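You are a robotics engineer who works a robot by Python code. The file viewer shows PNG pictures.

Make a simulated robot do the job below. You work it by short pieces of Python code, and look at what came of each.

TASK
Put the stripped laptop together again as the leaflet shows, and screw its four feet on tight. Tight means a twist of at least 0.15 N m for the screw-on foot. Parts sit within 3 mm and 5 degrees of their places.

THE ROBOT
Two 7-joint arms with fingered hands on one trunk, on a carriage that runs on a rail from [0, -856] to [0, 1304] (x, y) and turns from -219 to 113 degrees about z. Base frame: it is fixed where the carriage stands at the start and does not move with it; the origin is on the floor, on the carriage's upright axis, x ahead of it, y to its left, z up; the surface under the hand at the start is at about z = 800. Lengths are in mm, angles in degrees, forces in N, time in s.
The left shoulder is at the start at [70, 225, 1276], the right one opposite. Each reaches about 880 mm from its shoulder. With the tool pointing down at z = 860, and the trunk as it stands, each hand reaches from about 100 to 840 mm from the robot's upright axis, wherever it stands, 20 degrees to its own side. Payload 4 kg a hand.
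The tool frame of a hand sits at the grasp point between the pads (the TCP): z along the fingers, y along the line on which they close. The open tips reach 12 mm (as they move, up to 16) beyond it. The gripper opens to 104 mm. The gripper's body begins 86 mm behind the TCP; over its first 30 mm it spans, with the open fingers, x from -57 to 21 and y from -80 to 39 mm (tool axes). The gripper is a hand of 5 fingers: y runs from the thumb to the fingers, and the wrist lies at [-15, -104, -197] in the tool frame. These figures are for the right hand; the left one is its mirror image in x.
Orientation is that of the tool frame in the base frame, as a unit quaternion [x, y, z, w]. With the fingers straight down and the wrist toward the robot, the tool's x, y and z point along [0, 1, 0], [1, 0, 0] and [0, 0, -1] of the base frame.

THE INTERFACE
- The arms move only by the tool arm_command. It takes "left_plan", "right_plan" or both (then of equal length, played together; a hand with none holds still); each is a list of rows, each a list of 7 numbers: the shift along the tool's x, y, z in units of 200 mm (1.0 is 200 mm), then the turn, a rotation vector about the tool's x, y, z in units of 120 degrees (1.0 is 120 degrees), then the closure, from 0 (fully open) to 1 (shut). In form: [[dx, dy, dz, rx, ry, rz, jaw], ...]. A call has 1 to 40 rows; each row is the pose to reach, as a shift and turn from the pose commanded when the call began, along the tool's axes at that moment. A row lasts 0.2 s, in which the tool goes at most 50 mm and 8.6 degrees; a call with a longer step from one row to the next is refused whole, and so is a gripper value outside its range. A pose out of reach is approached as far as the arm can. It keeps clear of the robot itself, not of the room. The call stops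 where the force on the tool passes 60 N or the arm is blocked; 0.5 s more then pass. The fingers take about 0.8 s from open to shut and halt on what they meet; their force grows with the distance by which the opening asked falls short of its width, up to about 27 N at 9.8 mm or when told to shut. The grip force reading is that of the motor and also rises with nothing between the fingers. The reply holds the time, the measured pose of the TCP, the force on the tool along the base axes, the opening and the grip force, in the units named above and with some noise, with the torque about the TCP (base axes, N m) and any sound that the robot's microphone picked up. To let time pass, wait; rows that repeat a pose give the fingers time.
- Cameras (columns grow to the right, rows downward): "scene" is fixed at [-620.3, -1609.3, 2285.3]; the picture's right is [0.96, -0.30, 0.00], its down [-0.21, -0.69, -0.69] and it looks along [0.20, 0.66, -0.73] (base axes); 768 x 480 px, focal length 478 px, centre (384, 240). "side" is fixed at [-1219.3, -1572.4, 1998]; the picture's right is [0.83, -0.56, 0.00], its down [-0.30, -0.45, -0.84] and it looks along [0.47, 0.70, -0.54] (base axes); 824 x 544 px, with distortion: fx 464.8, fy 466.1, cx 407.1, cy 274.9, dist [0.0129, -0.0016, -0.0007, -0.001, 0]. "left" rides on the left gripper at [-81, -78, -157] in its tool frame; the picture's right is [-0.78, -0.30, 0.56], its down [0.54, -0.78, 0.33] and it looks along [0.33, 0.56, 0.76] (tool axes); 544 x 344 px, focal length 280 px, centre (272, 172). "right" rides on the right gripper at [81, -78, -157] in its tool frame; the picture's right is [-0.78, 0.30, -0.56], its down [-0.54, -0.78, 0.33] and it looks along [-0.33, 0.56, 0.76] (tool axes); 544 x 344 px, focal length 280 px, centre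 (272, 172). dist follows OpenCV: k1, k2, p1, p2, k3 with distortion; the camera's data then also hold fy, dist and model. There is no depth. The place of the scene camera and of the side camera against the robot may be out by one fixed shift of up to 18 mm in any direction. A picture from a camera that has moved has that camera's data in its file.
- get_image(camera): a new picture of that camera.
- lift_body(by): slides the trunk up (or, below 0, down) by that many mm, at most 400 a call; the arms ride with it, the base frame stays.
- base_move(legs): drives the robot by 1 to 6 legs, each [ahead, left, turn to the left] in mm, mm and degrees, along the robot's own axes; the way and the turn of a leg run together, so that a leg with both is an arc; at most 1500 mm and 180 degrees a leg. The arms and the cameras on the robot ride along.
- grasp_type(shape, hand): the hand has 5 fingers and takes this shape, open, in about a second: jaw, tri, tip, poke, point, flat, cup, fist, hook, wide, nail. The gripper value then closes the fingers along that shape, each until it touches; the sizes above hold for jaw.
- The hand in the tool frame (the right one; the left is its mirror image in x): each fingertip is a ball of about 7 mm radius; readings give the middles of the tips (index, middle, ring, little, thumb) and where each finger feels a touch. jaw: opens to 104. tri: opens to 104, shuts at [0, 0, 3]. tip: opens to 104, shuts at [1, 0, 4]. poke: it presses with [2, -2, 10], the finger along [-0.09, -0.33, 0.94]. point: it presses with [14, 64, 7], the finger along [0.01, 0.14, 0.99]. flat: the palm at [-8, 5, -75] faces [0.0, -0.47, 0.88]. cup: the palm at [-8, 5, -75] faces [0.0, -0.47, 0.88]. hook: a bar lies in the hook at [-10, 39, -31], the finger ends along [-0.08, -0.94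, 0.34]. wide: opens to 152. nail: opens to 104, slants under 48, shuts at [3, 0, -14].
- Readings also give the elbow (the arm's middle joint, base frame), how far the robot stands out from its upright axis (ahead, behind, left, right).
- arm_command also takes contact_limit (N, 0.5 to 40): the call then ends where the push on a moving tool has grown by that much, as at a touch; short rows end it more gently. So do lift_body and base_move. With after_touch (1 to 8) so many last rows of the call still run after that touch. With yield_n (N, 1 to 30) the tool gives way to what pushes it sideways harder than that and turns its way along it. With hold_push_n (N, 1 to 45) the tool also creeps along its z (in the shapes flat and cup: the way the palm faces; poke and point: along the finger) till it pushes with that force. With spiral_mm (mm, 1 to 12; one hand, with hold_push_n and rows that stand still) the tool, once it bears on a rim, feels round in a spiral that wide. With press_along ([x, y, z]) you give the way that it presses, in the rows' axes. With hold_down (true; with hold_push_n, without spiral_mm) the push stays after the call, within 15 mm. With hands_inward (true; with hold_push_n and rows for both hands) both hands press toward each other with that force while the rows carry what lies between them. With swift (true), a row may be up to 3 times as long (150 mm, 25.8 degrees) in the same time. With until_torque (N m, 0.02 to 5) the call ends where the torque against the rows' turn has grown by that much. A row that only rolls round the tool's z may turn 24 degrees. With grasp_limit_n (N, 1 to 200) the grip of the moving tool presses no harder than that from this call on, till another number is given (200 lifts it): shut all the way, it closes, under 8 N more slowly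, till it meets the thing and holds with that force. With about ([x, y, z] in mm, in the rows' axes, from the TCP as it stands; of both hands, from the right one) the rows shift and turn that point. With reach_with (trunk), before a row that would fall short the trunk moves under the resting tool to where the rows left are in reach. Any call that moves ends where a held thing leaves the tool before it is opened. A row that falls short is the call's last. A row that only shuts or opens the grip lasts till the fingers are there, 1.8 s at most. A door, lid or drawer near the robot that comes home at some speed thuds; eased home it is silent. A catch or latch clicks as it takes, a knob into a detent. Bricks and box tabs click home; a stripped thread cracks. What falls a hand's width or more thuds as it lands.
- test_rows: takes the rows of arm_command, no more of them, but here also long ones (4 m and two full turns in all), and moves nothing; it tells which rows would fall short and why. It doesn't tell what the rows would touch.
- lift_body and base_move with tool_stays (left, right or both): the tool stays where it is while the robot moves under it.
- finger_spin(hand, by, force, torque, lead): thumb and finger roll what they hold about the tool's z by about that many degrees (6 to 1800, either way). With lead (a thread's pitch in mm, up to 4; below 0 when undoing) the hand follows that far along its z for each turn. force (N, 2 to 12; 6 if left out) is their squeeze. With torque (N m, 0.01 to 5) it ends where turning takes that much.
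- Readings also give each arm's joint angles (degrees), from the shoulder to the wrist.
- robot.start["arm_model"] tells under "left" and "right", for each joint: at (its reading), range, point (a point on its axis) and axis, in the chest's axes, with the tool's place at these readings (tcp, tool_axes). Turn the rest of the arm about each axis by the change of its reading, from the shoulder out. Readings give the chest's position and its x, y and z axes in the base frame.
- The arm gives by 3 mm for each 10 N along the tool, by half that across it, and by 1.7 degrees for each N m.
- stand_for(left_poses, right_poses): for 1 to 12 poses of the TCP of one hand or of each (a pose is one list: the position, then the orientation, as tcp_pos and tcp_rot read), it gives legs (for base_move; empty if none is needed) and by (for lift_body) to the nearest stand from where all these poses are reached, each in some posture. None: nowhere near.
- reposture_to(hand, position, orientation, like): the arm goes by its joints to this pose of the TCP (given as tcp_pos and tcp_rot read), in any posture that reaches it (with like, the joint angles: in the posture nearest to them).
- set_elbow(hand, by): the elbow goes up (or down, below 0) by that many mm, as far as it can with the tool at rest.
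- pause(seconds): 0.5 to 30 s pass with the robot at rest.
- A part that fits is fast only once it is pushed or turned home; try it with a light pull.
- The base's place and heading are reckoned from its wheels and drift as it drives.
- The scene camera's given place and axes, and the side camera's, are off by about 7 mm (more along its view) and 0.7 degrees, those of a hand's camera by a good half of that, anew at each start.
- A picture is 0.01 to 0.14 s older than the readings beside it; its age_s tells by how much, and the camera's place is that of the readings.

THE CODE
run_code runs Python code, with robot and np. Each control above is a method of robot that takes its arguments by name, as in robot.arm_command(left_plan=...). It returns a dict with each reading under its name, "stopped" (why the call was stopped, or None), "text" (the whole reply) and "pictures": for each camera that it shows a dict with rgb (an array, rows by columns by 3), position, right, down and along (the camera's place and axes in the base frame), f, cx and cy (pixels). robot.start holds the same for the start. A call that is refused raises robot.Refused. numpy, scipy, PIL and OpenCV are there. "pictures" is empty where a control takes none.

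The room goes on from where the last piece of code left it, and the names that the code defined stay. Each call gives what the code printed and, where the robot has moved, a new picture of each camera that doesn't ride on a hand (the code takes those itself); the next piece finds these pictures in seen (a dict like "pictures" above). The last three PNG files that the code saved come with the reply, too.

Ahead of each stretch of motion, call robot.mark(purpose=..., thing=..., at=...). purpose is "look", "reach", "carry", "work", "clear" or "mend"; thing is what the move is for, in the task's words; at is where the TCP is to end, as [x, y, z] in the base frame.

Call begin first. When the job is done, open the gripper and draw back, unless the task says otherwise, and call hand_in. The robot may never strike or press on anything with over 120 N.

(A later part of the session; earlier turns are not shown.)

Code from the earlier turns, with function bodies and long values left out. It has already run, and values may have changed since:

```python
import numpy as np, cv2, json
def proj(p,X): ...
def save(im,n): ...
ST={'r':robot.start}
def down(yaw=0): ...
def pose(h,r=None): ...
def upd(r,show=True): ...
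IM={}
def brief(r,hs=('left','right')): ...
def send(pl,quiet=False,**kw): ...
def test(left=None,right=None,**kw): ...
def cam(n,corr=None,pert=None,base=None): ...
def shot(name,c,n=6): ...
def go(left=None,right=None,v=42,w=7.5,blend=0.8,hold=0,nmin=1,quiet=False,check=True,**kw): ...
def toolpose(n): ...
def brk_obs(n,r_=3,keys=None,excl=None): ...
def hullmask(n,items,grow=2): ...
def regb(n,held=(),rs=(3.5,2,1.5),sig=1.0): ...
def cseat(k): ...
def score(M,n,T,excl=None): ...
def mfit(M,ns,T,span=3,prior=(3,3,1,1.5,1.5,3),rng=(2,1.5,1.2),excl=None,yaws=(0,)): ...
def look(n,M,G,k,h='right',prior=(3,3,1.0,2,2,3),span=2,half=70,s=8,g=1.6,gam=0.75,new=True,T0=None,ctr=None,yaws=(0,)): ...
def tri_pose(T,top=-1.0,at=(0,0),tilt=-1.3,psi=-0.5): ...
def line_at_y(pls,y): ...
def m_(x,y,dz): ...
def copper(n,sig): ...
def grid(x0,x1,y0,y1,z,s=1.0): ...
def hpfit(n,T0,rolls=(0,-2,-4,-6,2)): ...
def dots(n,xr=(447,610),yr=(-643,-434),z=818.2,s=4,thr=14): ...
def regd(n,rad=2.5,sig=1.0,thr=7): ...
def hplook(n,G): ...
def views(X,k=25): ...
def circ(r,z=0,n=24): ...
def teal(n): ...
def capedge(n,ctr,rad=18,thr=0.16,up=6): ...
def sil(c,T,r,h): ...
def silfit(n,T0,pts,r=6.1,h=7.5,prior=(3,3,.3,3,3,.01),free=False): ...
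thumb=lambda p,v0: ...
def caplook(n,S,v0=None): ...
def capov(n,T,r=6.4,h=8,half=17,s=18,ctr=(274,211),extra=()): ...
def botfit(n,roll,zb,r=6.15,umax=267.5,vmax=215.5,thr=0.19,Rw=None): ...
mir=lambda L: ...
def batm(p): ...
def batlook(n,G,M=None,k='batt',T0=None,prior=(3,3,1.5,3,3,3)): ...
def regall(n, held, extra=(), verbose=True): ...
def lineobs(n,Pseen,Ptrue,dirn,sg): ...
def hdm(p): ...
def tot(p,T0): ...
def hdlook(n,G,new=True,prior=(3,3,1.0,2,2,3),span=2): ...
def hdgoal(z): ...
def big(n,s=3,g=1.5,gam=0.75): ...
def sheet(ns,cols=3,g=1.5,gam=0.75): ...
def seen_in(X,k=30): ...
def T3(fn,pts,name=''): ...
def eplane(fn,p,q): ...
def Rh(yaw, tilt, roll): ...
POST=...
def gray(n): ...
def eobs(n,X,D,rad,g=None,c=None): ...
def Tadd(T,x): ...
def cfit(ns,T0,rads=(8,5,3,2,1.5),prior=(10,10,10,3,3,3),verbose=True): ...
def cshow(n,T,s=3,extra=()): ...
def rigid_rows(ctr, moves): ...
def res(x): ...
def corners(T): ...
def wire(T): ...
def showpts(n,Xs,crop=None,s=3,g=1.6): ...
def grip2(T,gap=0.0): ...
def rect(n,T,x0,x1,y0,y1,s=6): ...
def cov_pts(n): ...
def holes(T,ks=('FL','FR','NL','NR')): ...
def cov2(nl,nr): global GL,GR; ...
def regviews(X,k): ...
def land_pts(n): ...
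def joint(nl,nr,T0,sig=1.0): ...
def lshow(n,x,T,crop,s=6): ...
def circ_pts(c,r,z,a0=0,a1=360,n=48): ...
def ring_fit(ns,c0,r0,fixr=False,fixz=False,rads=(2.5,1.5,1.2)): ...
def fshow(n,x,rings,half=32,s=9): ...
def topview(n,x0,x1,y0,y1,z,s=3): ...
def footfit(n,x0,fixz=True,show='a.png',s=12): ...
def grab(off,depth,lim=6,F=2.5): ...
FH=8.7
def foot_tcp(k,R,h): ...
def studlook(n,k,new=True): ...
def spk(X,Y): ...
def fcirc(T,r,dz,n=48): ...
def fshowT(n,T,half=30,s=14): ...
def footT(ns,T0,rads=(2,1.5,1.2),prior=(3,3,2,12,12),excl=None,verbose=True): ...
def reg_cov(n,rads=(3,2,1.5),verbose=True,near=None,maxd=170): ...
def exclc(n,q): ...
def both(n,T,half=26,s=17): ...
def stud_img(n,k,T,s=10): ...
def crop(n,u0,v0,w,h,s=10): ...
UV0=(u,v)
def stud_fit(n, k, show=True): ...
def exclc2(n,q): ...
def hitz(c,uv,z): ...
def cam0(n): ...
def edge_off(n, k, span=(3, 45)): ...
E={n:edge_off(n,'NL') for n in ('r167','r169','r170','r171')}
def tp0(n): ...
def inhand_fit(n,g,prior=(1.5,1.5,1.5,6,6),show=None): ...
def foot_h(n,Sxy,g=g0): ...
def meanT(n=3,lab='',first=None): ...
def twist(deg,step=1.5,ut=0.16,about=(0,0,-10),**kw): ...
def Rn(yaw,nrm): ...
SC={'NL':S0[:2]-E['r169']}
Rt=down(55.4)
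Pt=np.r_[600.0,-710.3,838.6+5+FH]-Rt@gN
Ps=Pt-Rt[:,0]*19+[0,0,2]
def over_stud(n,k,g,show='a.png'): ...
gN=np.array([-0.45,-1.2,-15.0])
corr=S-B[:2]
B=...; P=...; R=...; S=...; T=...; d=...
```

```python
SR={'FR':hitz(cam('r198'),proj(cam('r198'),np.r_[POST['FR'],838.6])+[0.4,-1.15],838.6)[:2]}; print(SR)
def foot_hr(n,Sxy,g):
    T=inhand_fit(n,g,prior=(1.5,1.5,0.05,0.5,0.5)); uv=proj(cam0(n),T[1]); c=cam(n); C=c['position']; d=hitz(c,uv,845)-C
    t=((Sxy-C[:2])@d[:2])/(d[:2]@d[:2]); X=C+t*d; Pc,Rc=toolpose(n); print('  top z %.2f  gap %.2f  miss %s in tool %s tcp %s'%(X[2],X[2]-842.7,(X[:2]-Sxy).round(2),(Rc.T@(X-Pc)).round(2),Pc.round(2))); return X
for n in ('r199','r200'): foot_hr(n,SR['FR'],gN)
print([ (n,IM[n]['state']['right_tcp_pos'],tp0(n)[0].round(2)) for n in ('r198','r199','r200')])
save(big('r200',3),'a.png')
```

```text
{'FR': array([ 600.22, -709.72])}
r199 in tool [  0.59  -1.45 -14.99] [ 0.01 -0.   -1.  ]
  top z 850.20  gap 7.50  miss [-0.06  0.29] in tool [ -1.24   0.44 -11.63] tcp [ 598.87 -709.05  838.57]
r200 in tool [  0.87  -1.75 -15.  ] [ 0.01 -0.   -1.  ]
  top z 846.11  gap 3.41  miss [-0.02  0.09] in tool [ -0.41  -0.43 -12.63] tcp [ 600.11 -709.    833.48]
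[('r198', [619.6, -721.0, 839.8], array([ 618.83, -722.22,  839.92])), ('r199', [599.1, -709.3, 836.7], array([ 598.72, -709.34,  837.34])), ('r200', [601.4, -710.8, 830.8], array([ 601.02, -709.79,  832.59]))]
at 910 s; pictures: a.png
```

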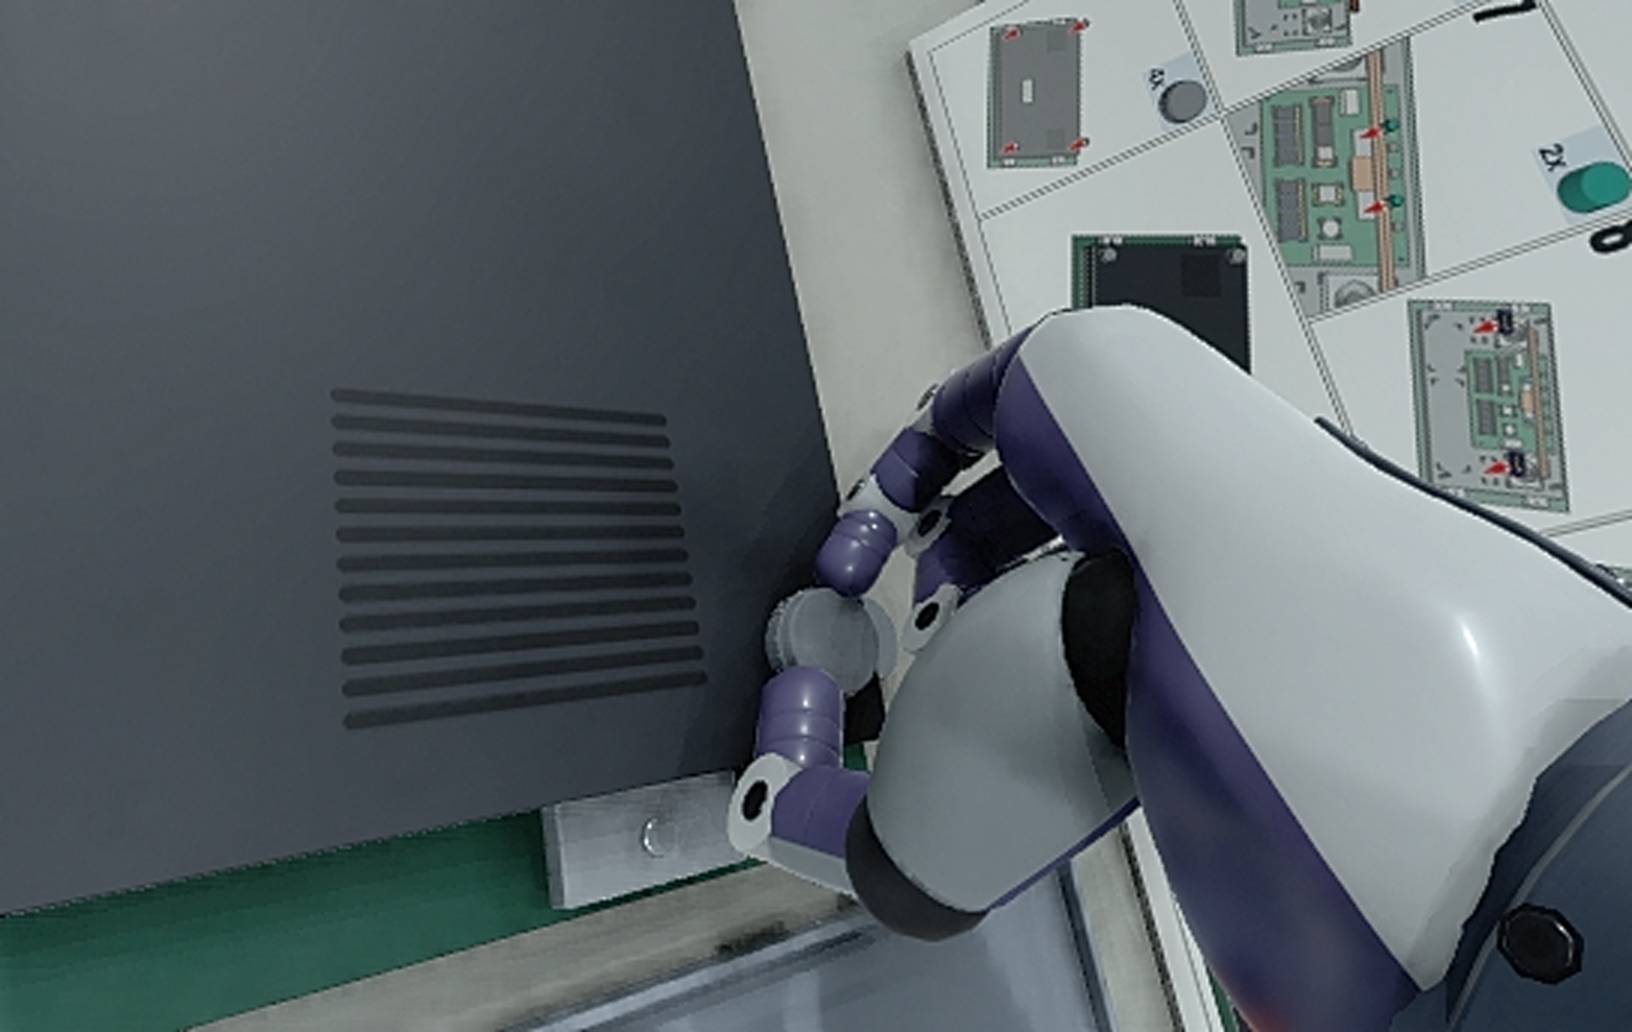

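```python
P,R=pose('right'); robot.mark(purpose='work',thing='screw-on foot',at=(P+[0,0,-3.5]).round(1).tolist())
r=send({'right_plan':[[0,0,1.8/200,0,0,0,1]]})
r=robot.finger_spin(hand='right',by=1000,force=7,lead=0.6); upd(r,False); brief(r,['right']); print(r['right_fingertips'])
r=robot.pause(seconds=0.5); upd(r,False)
shot('r201','right',5); reg_cov('r201'); X=foot_hr('r201',SR['FR'],gN)
T=inhand_fit('r201',gN,prior=(1.5,1.5,0.05,6,6),show='a.png')
```

```text
t=910.6 stopped=None
 right [ 601.5 -710.8  830.6] yaw 55.3 tilt 0.4 F [-2.1, -1.1, 2.9] T [-0.02, 0.0, 0.0] gap 16.7 grip 6.9 q [65, 42, -93, 77, 94, -32, -29]
  | right_touch: [[-0.1, 10.8, -9.6], -, -, -, [-0.5, -11.6, -9.8]]
  | right joints allow a turn about the tool's z of: [0.0, -80.0]
t=970.0 stopped=None
 right [ 600.6 -708.4  828.8] yaw 55.3 tilt 0.4 F [-0.3, -1.0, -0.9] T [0.01, 0.0, 0.02] gap 24.5 grip 0.1 q [65, 41, -93, 77, 94, -32, -29]
  | right_touch: [-, -, -, -, [-2.3, -12.8, -12.5]]
  | fingers rolled: 999.0
  | strokes: 30
[[8.8, 19.1, -13.3], [-8.0, -3.3, -51.4], [-24.6, -4.2, -59.1], [-37.4, -7.0, -65.3], [-4.2, -19.5, -14.6]]
reg_cov r201 64 med 0.12 shift [-0.22 -0.4  -0.19]
r201 in tool [  0.82  -1.99 -15.  ] [ 0.02 -0.   -1.  ]
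  top z 843.39  gap 0.69  miss [-0.04  0.21] in tool [  0.07  -1.23 -13.64] tcp [ 600.94 -708.47  829.76]
r201 in tool [  0.78  -1.8  -15.  ] [ 0.09 -0.   -1.  ]
at 972 s; pictures: scene, side, a.png
```

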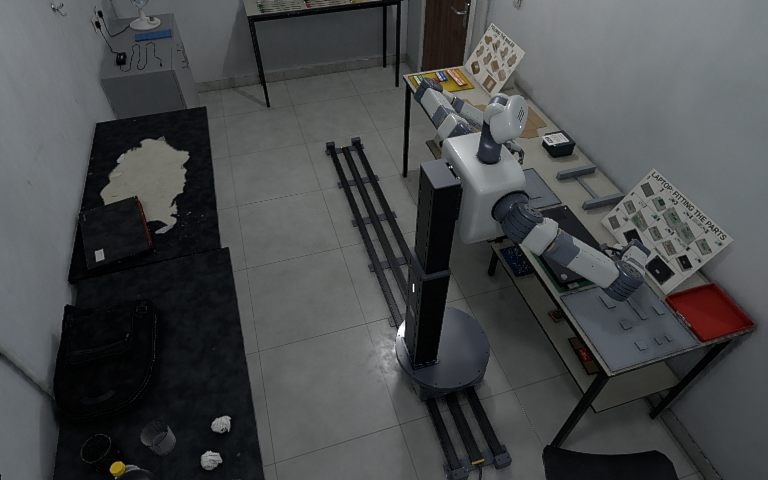

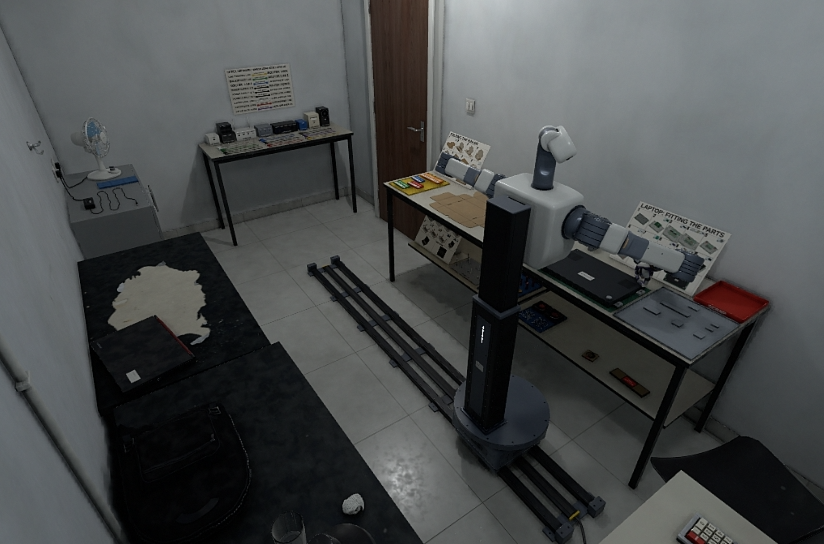

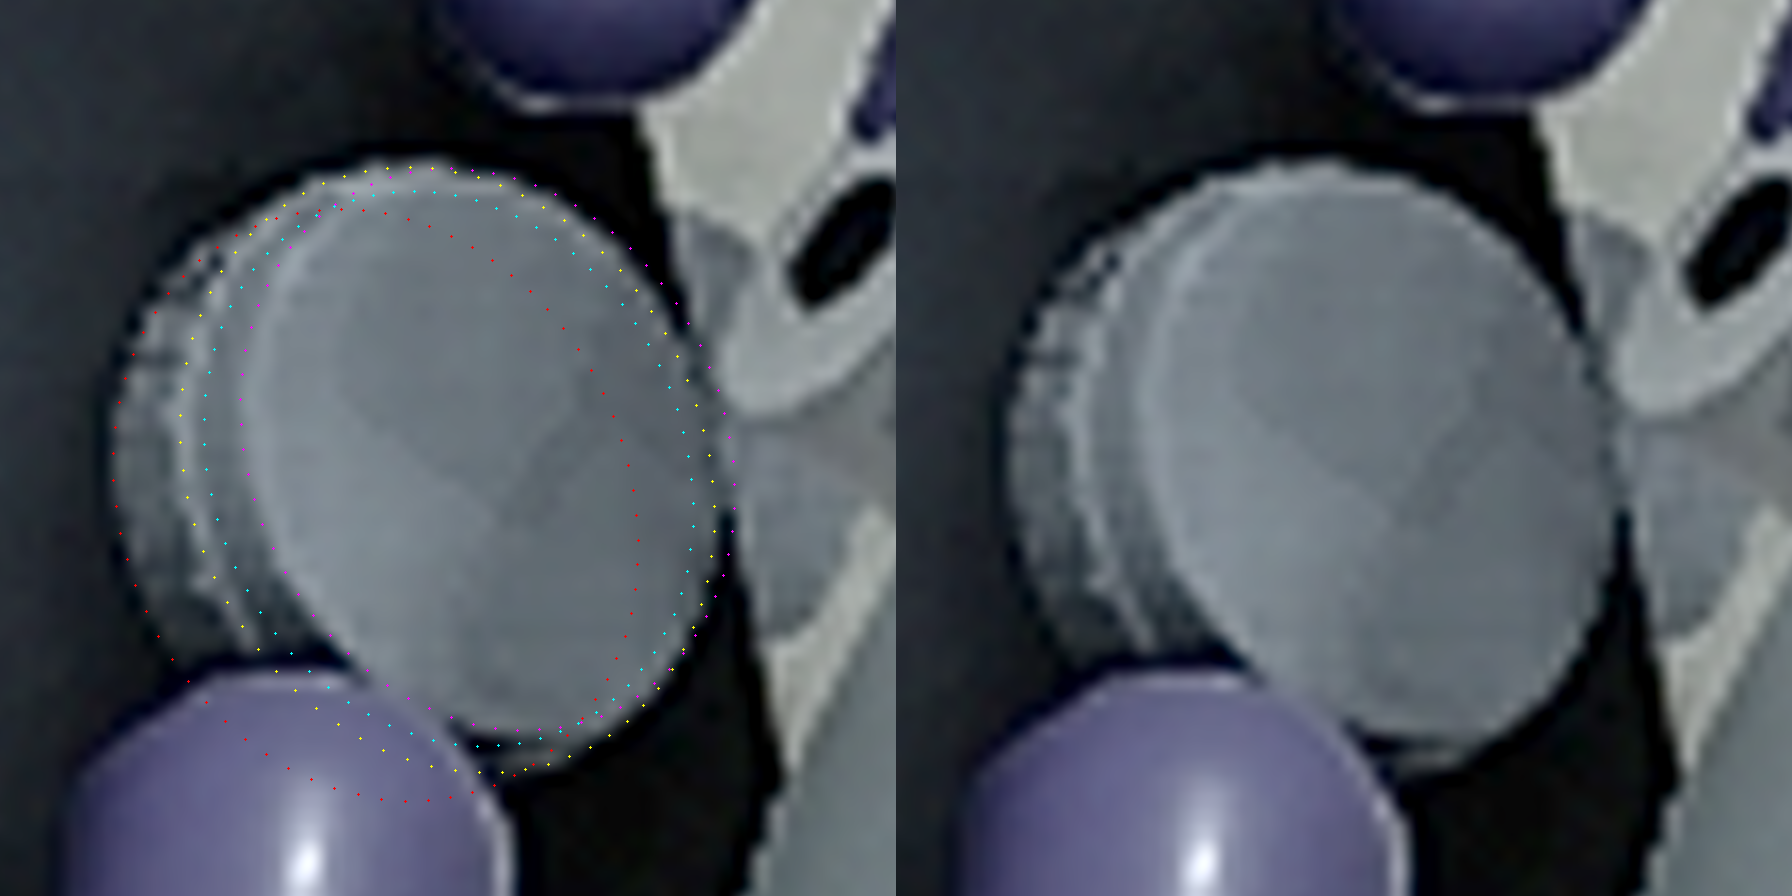

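```python
r=robot.finger_spin(hand='right',by=330,force=7,lead=1.0); upd(r,False); brief(r,['right']); print(r['right_fingertips'])
r=robot.pause(seconds=0.5); upd(r,False)
shot('r202','right',5); reg_cov('r202'); X=foot_hr('r202',SR['FR'],gN)
T=inhand_fit('r202',gN,prior=(1.5,1.5,0.05,6,6),show='a.png')
```

```text
t=1015.5 stopped=None
 right [ 601.  -708.8  824.8] yaw 96.9 tilt 0.3 F [-0.1, -0.1, 3.2] T [0.0, 0.01, 0.01] gap 26.7 grip 0.1 q [55, 28, -63, 52, 99, -72, -87]
  | left_mean force: [-0.18, 0.28, -0.16]
  | right_mean force: [-0.16, -0.78, 3.58]
  | right_touch: [[6.0, 15.0, -7.4], -, -, -, [0.3, -21.7, -7.1]]
  | fingers rolled: 330.0
  | strokes: 10
[[3.2, 19.0, -13.8], [-8.6, -2.5, -57.5], [-24.9, -5.1, -66.1], [-38.2, -5.2, -70.1], [-0.3, -22.2, -15.2]]
reg_cov r202 60 med 0.05 shift [-0.25  0.05 -1.39]
r202 in tool [  1.67  -0.92 -15.01] [ 0.02 -0.01 -1.  ]
  top z 841.76  gap -0.94  miss [-0.4  0.3] in tool [  1.58  -0.83 -14.84] tcp [ 601.34 -708.38  826.92]
r202 in tool [  1.72  -0.87 -15.  ] [ 0.05  0.01 -1.  ]
at 1017 s; pictures: scene, side, a.png
```

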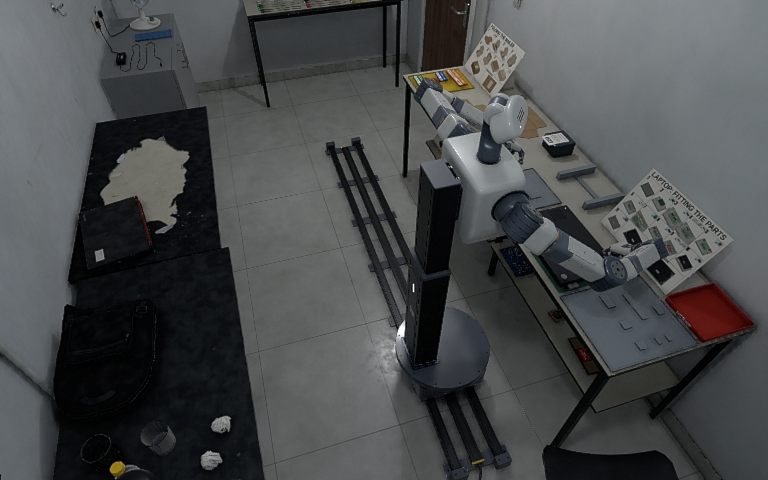

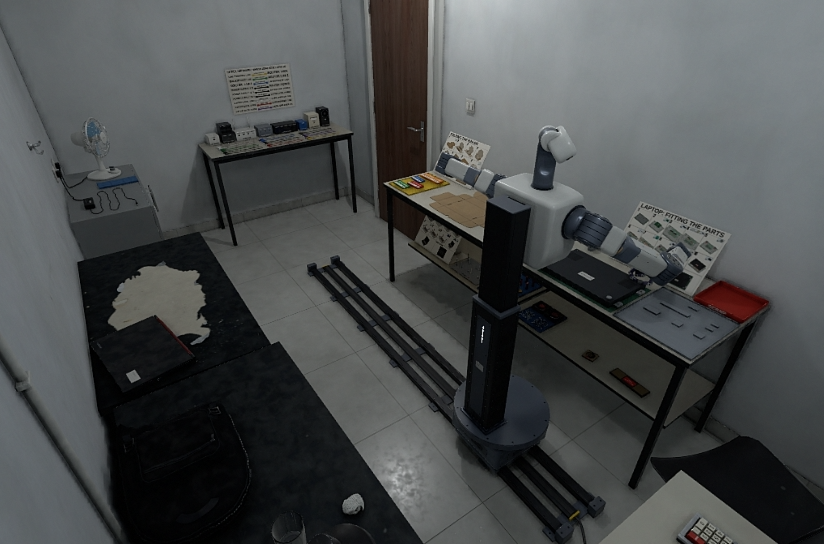

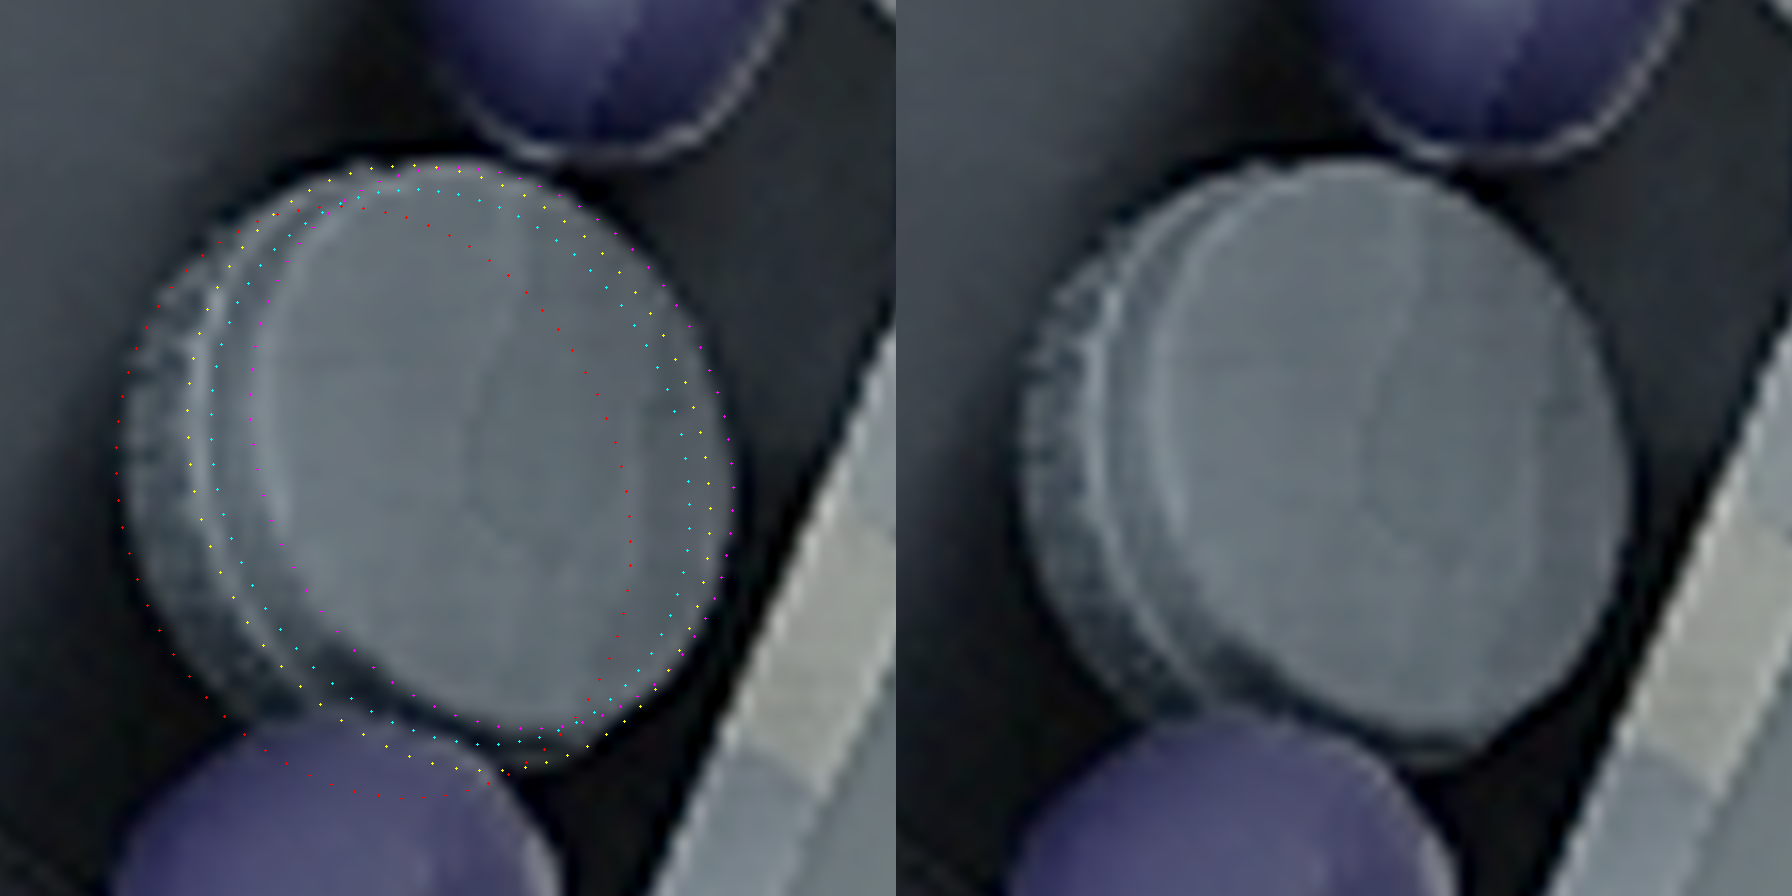

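```python
r=send({'right_plan':[[0.8/200,0,-2.4/200,0,0,0,0.72],[0.8/200,0,-2.4/200,0,0,0,1.0]]},grasp_limit_n=16)
if r['right_finger_gap']>12:
    r=twist(27,step=1.5,ut=0.17,about=(0.3,-0.6,-10)); print([r['right_fingertips'][i] for i in (0,4)])
    F,Tq=meanT(3,'twisted',r)
shot('r203','right',2); save(np.hstack([crop(n,UV0[0]-35,UV0[1]-40,70,80,12) for n in ('r202','r203')]),'a.png')
```

```text
t=1020.6 stopped=None
 right [ 599.7 -710.9  828.1] yaw 96.9 tilt 0.3 F [-0.6, -1.1, 0.8] T [-0.04, -0.01, 0.04] gap 17.3 grip 16.4 q [55, 28, -63, 52, 99, -72, -86]
  | right_touch: [[-0.3, 10.5, -9.0], -, -, -, [-1.4, -11.8, -9.0]]
  | right joints allow a turn about the tool's z of: [230.0, -40.0]
t=1023.4 stopped=stopped in row 7 (right hand): the torque grew by the amount asked; the commanded pose is now the measured one
 right [ 600.8 -709.6  828.9] yaw 88.7 tilt 0.1 F [-0.6, 1.1, -0.8] T [0.02, -0.04, 0.12] gap 16.5 grip 15.5 q [53, 31, -63, 58, 97, -67, -77]
  | right_touch: [[-1.4, 10.8, -8.4], -, -, -, [1.2, -12.0, -9.9]]
  | right joints allow a turn about the tool's z of: [230.0, -40.0]
  | stopped in row 7 (right hand): the torque grew by the amount asked; the commanded pose is now the measured one
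[[3.1, 16.6, -13.2], [-0.4, -17.8, -15.1]]
twisted F [-2.06  0.81 -0.14] T [ 0.01 -0.01  0.17] Tz [0.12 0.19 0.17 0.22] tcp [601.2, -709.5, 828.9] yaw 89.0 grip 15.7 [[-1.2, 10.8, -7.8], None, None, None, [1.7, -12.5, -9.8]] [[3.1, 16.6, -13.2], [0.7, -17.8, -15.3]]
at 1026 s; pictures: scene, side, a.png
```

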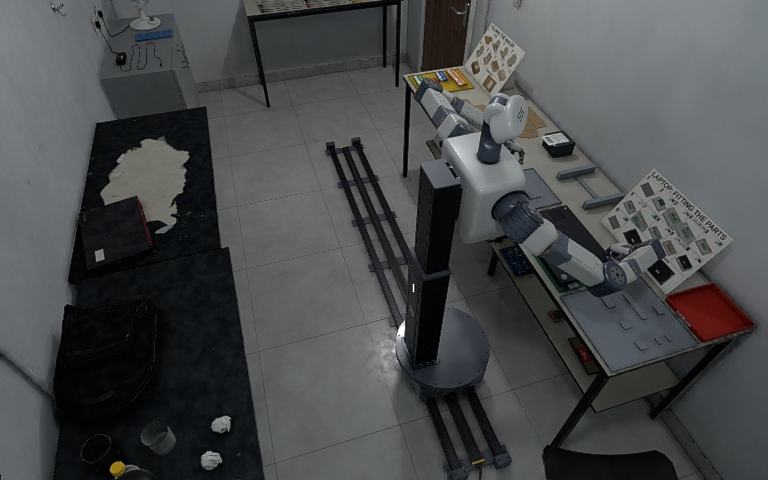

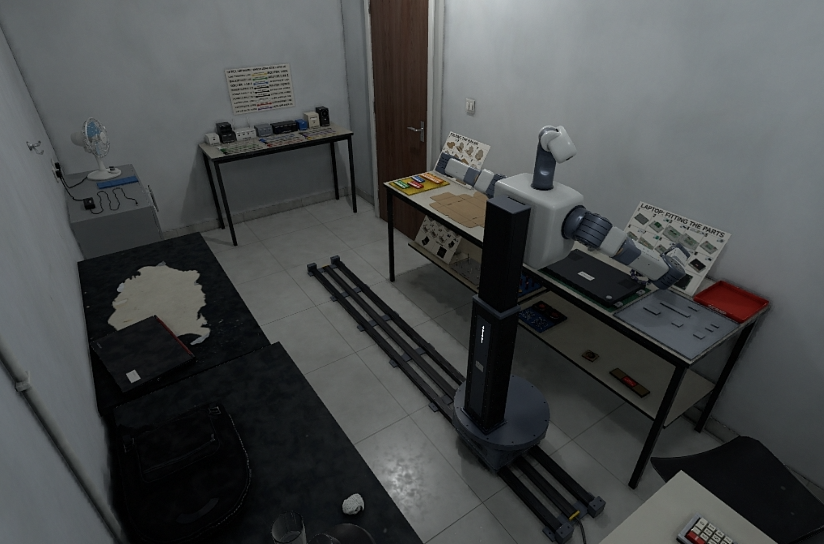

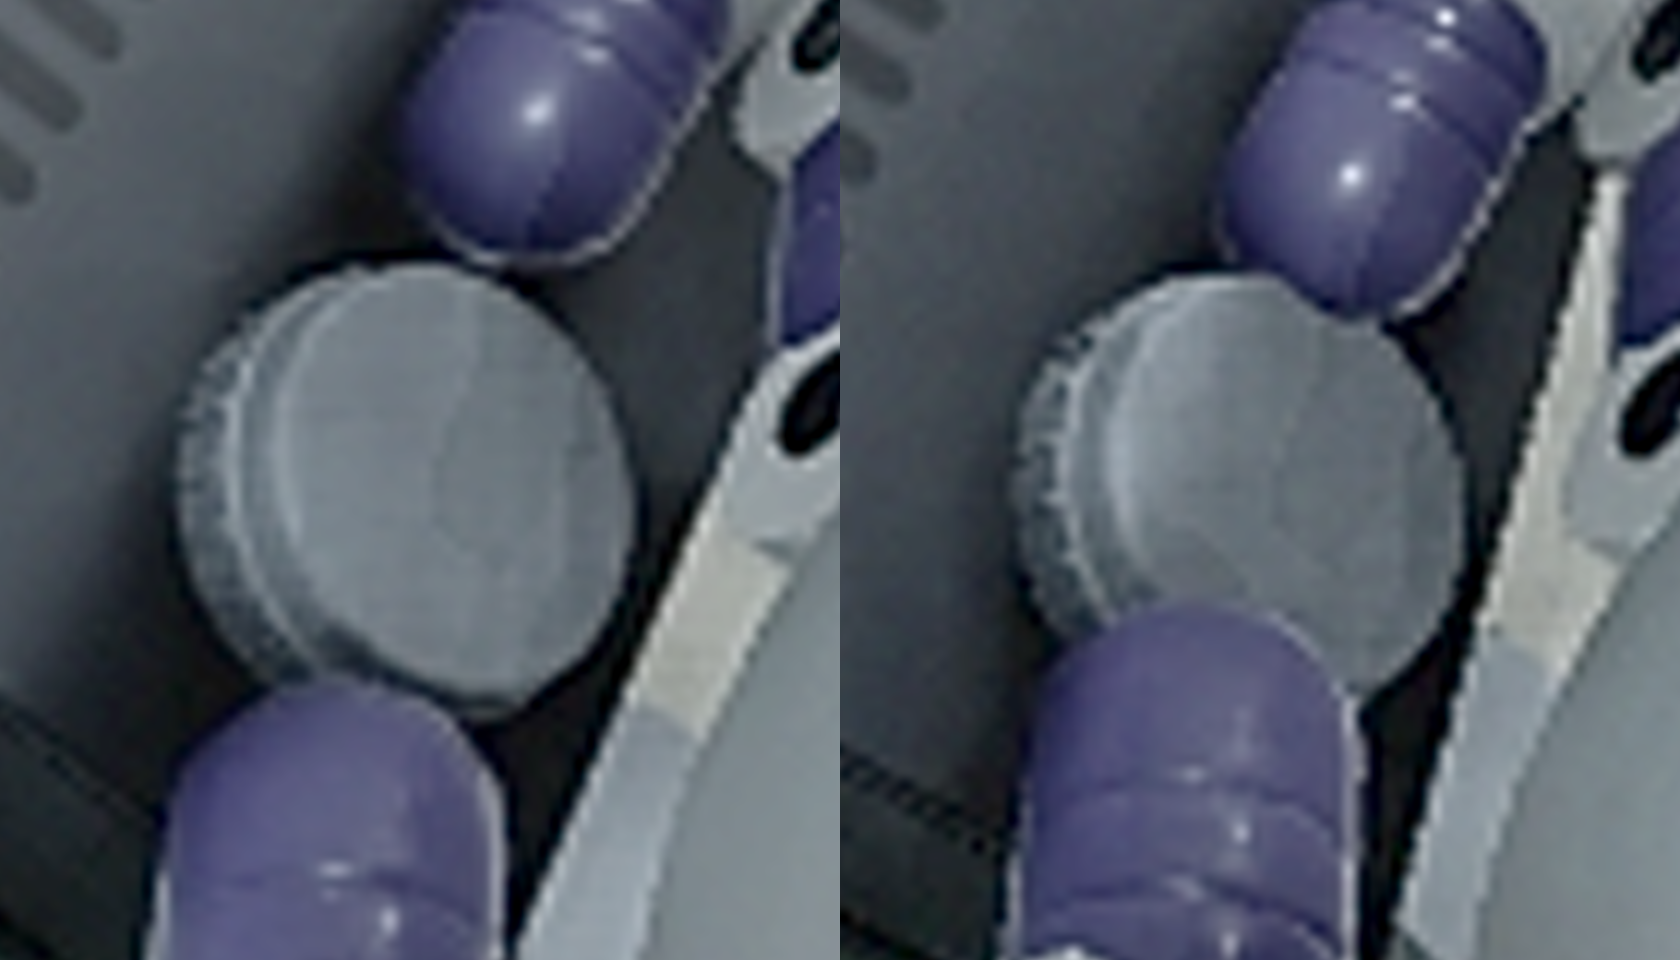

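```python
r=twist(3,step=1.5,ut=0.09,about=(0.3,-0.6,-10)); F,Tq=meanT(4,'twisted')
save(big('r203',3),'a.png')
```

```text
t=1028.6 stopped=None
 right [ 601.2 -709.6  829.1] yaw 85.9 tilt 0.2 F [-0.3, -0.5, 0.2] T [0.0, 0.01, 0.22] gap 16.8 grip 15.6 q [53, 32, -62, 60, 96, -65, -74]
  | right_touch: [[-1.8, 10.2, -8.2], -, -, -, [1.2, -11.8, -10.4]]
  | right joints allow a turn about the tool's z of: [220.0, -50.0]
twisted F [ 0.37 -0.62  0.06] T [-0.01 -0.01  0.2 ] Tz [0.19 0.19 0.2  0.2 ] tcp [601.2, -709.5, 829.1] yaw 85.9 grip 16.2 [[-0.8, 11.4, -8.0], None, None, None, [1.6, -12.6, -9.1]] [[3.1, 16.6, -13.2], [2.2, -17.1, -15.0]]
at 1031 s; pictures: scene, side, a.png
```

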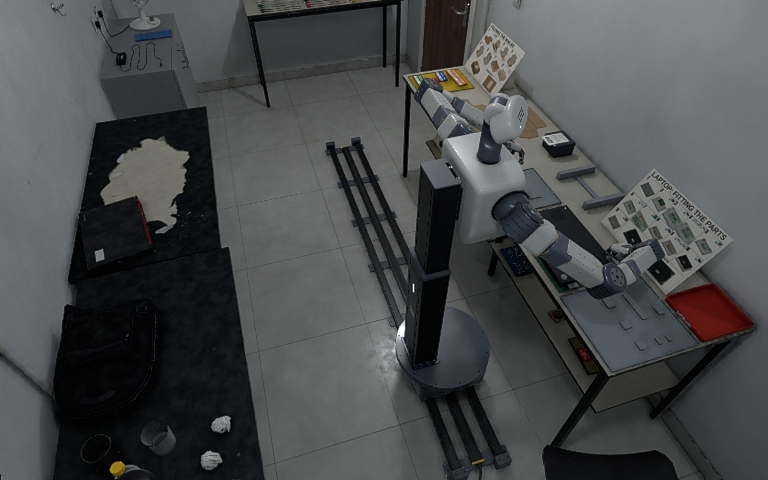

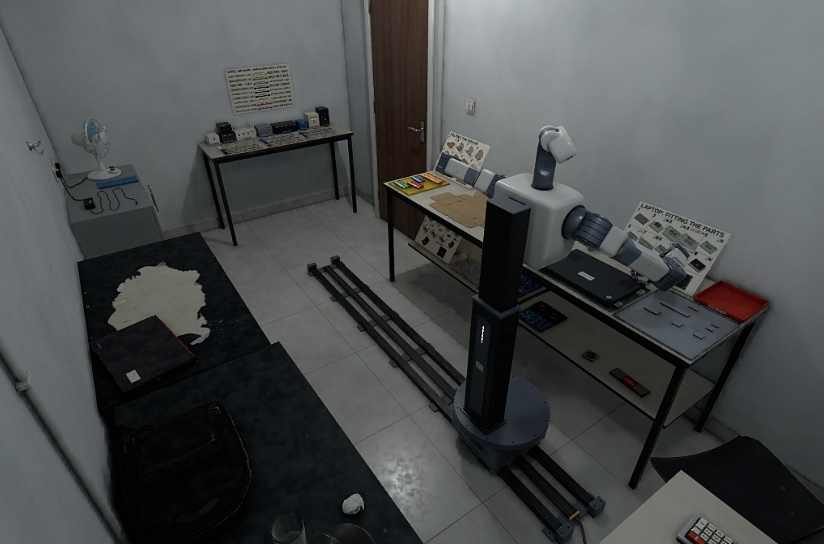

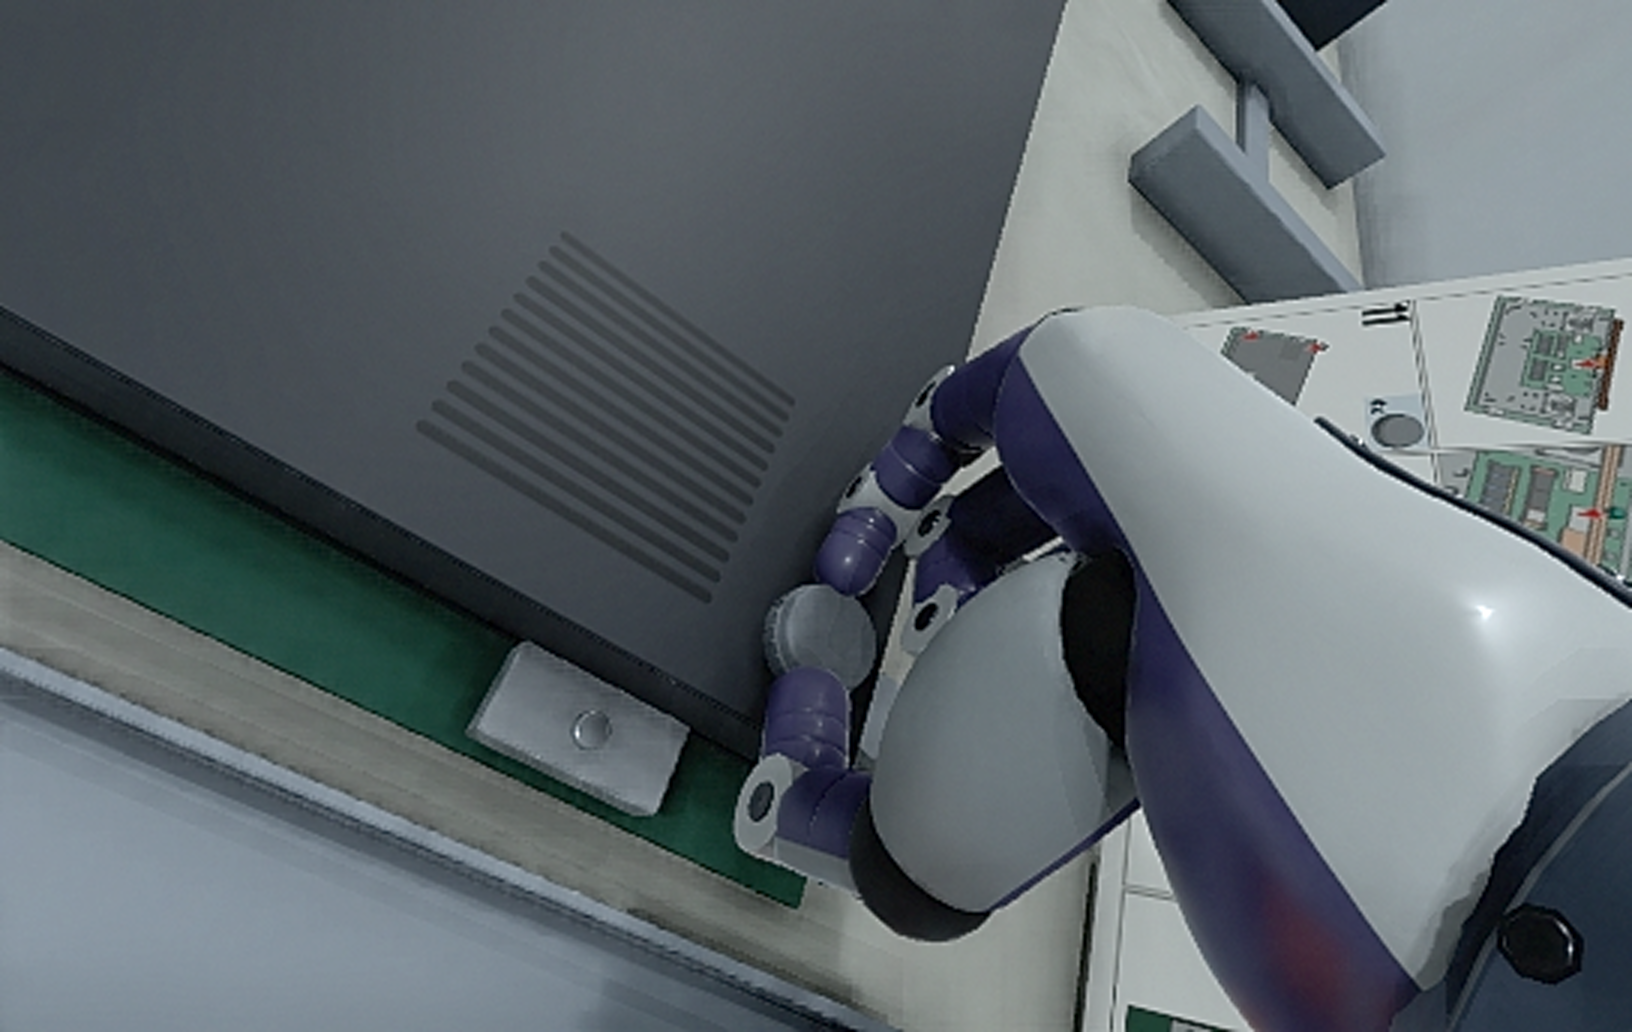

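```python
P,R=pose('right'); RA=Rn(88,[0.09,0,1]); FA=np.array([635,-705,811.4]); PA=FA-RA@np.array([1.0,-0.9,-15.4])
robot.mark(purpose='clear',thing='screw-on foot',at=(P+[0,0,15]).round(1).tolist())
r=send({'right_plan':[[0,0,0,0,0,0,0.65]]},quiet=True)
robot.mark(purpose='reach',thing='screw-on foot',at=PA.round(1).tolist())
P,R=pose('right')
r=go(right=[(P+[0,0,15],R,0.65,10),(np.array([622,-707,846.]),Rn(87,[0.05,0,1]),0.65,16),(PA-RA[:,2]*44+[1,0,0],RA,0.65,14),(PA-RA[:,2]*30+[1,0,0],RA,0.65,10)],blend=0.6)
shot('r204','right',6); reg_cov('r204'); Pc,Rc=toolpose('r204'); print(Pc)
save(fshowT('r204',(np.eye(3),FA),half=50,s=11),'a.png'); save(big('r204',3),'b.png')
```

```text
t=1035.1 stopped=None
 right [ 638.7 -705.3  824. ] yaw 88.2 tilt 5.0 F [-0.1, -0.7, -1.1] T [0.0, 0.02, 0.03] gap 36.9 grip 0.0 q [60, 18, -62, 31, 98, -75, -86]
  | right joints allow a turn about the tool's z of: [180.0, 0.0]
reg_cov r204 113 med 0.16 shift [ 0.78  0.43 -0.88]
[ 639.51 -704.74  825.42]
at 1037 s; pictures: scene, side, a.png, b.png
```

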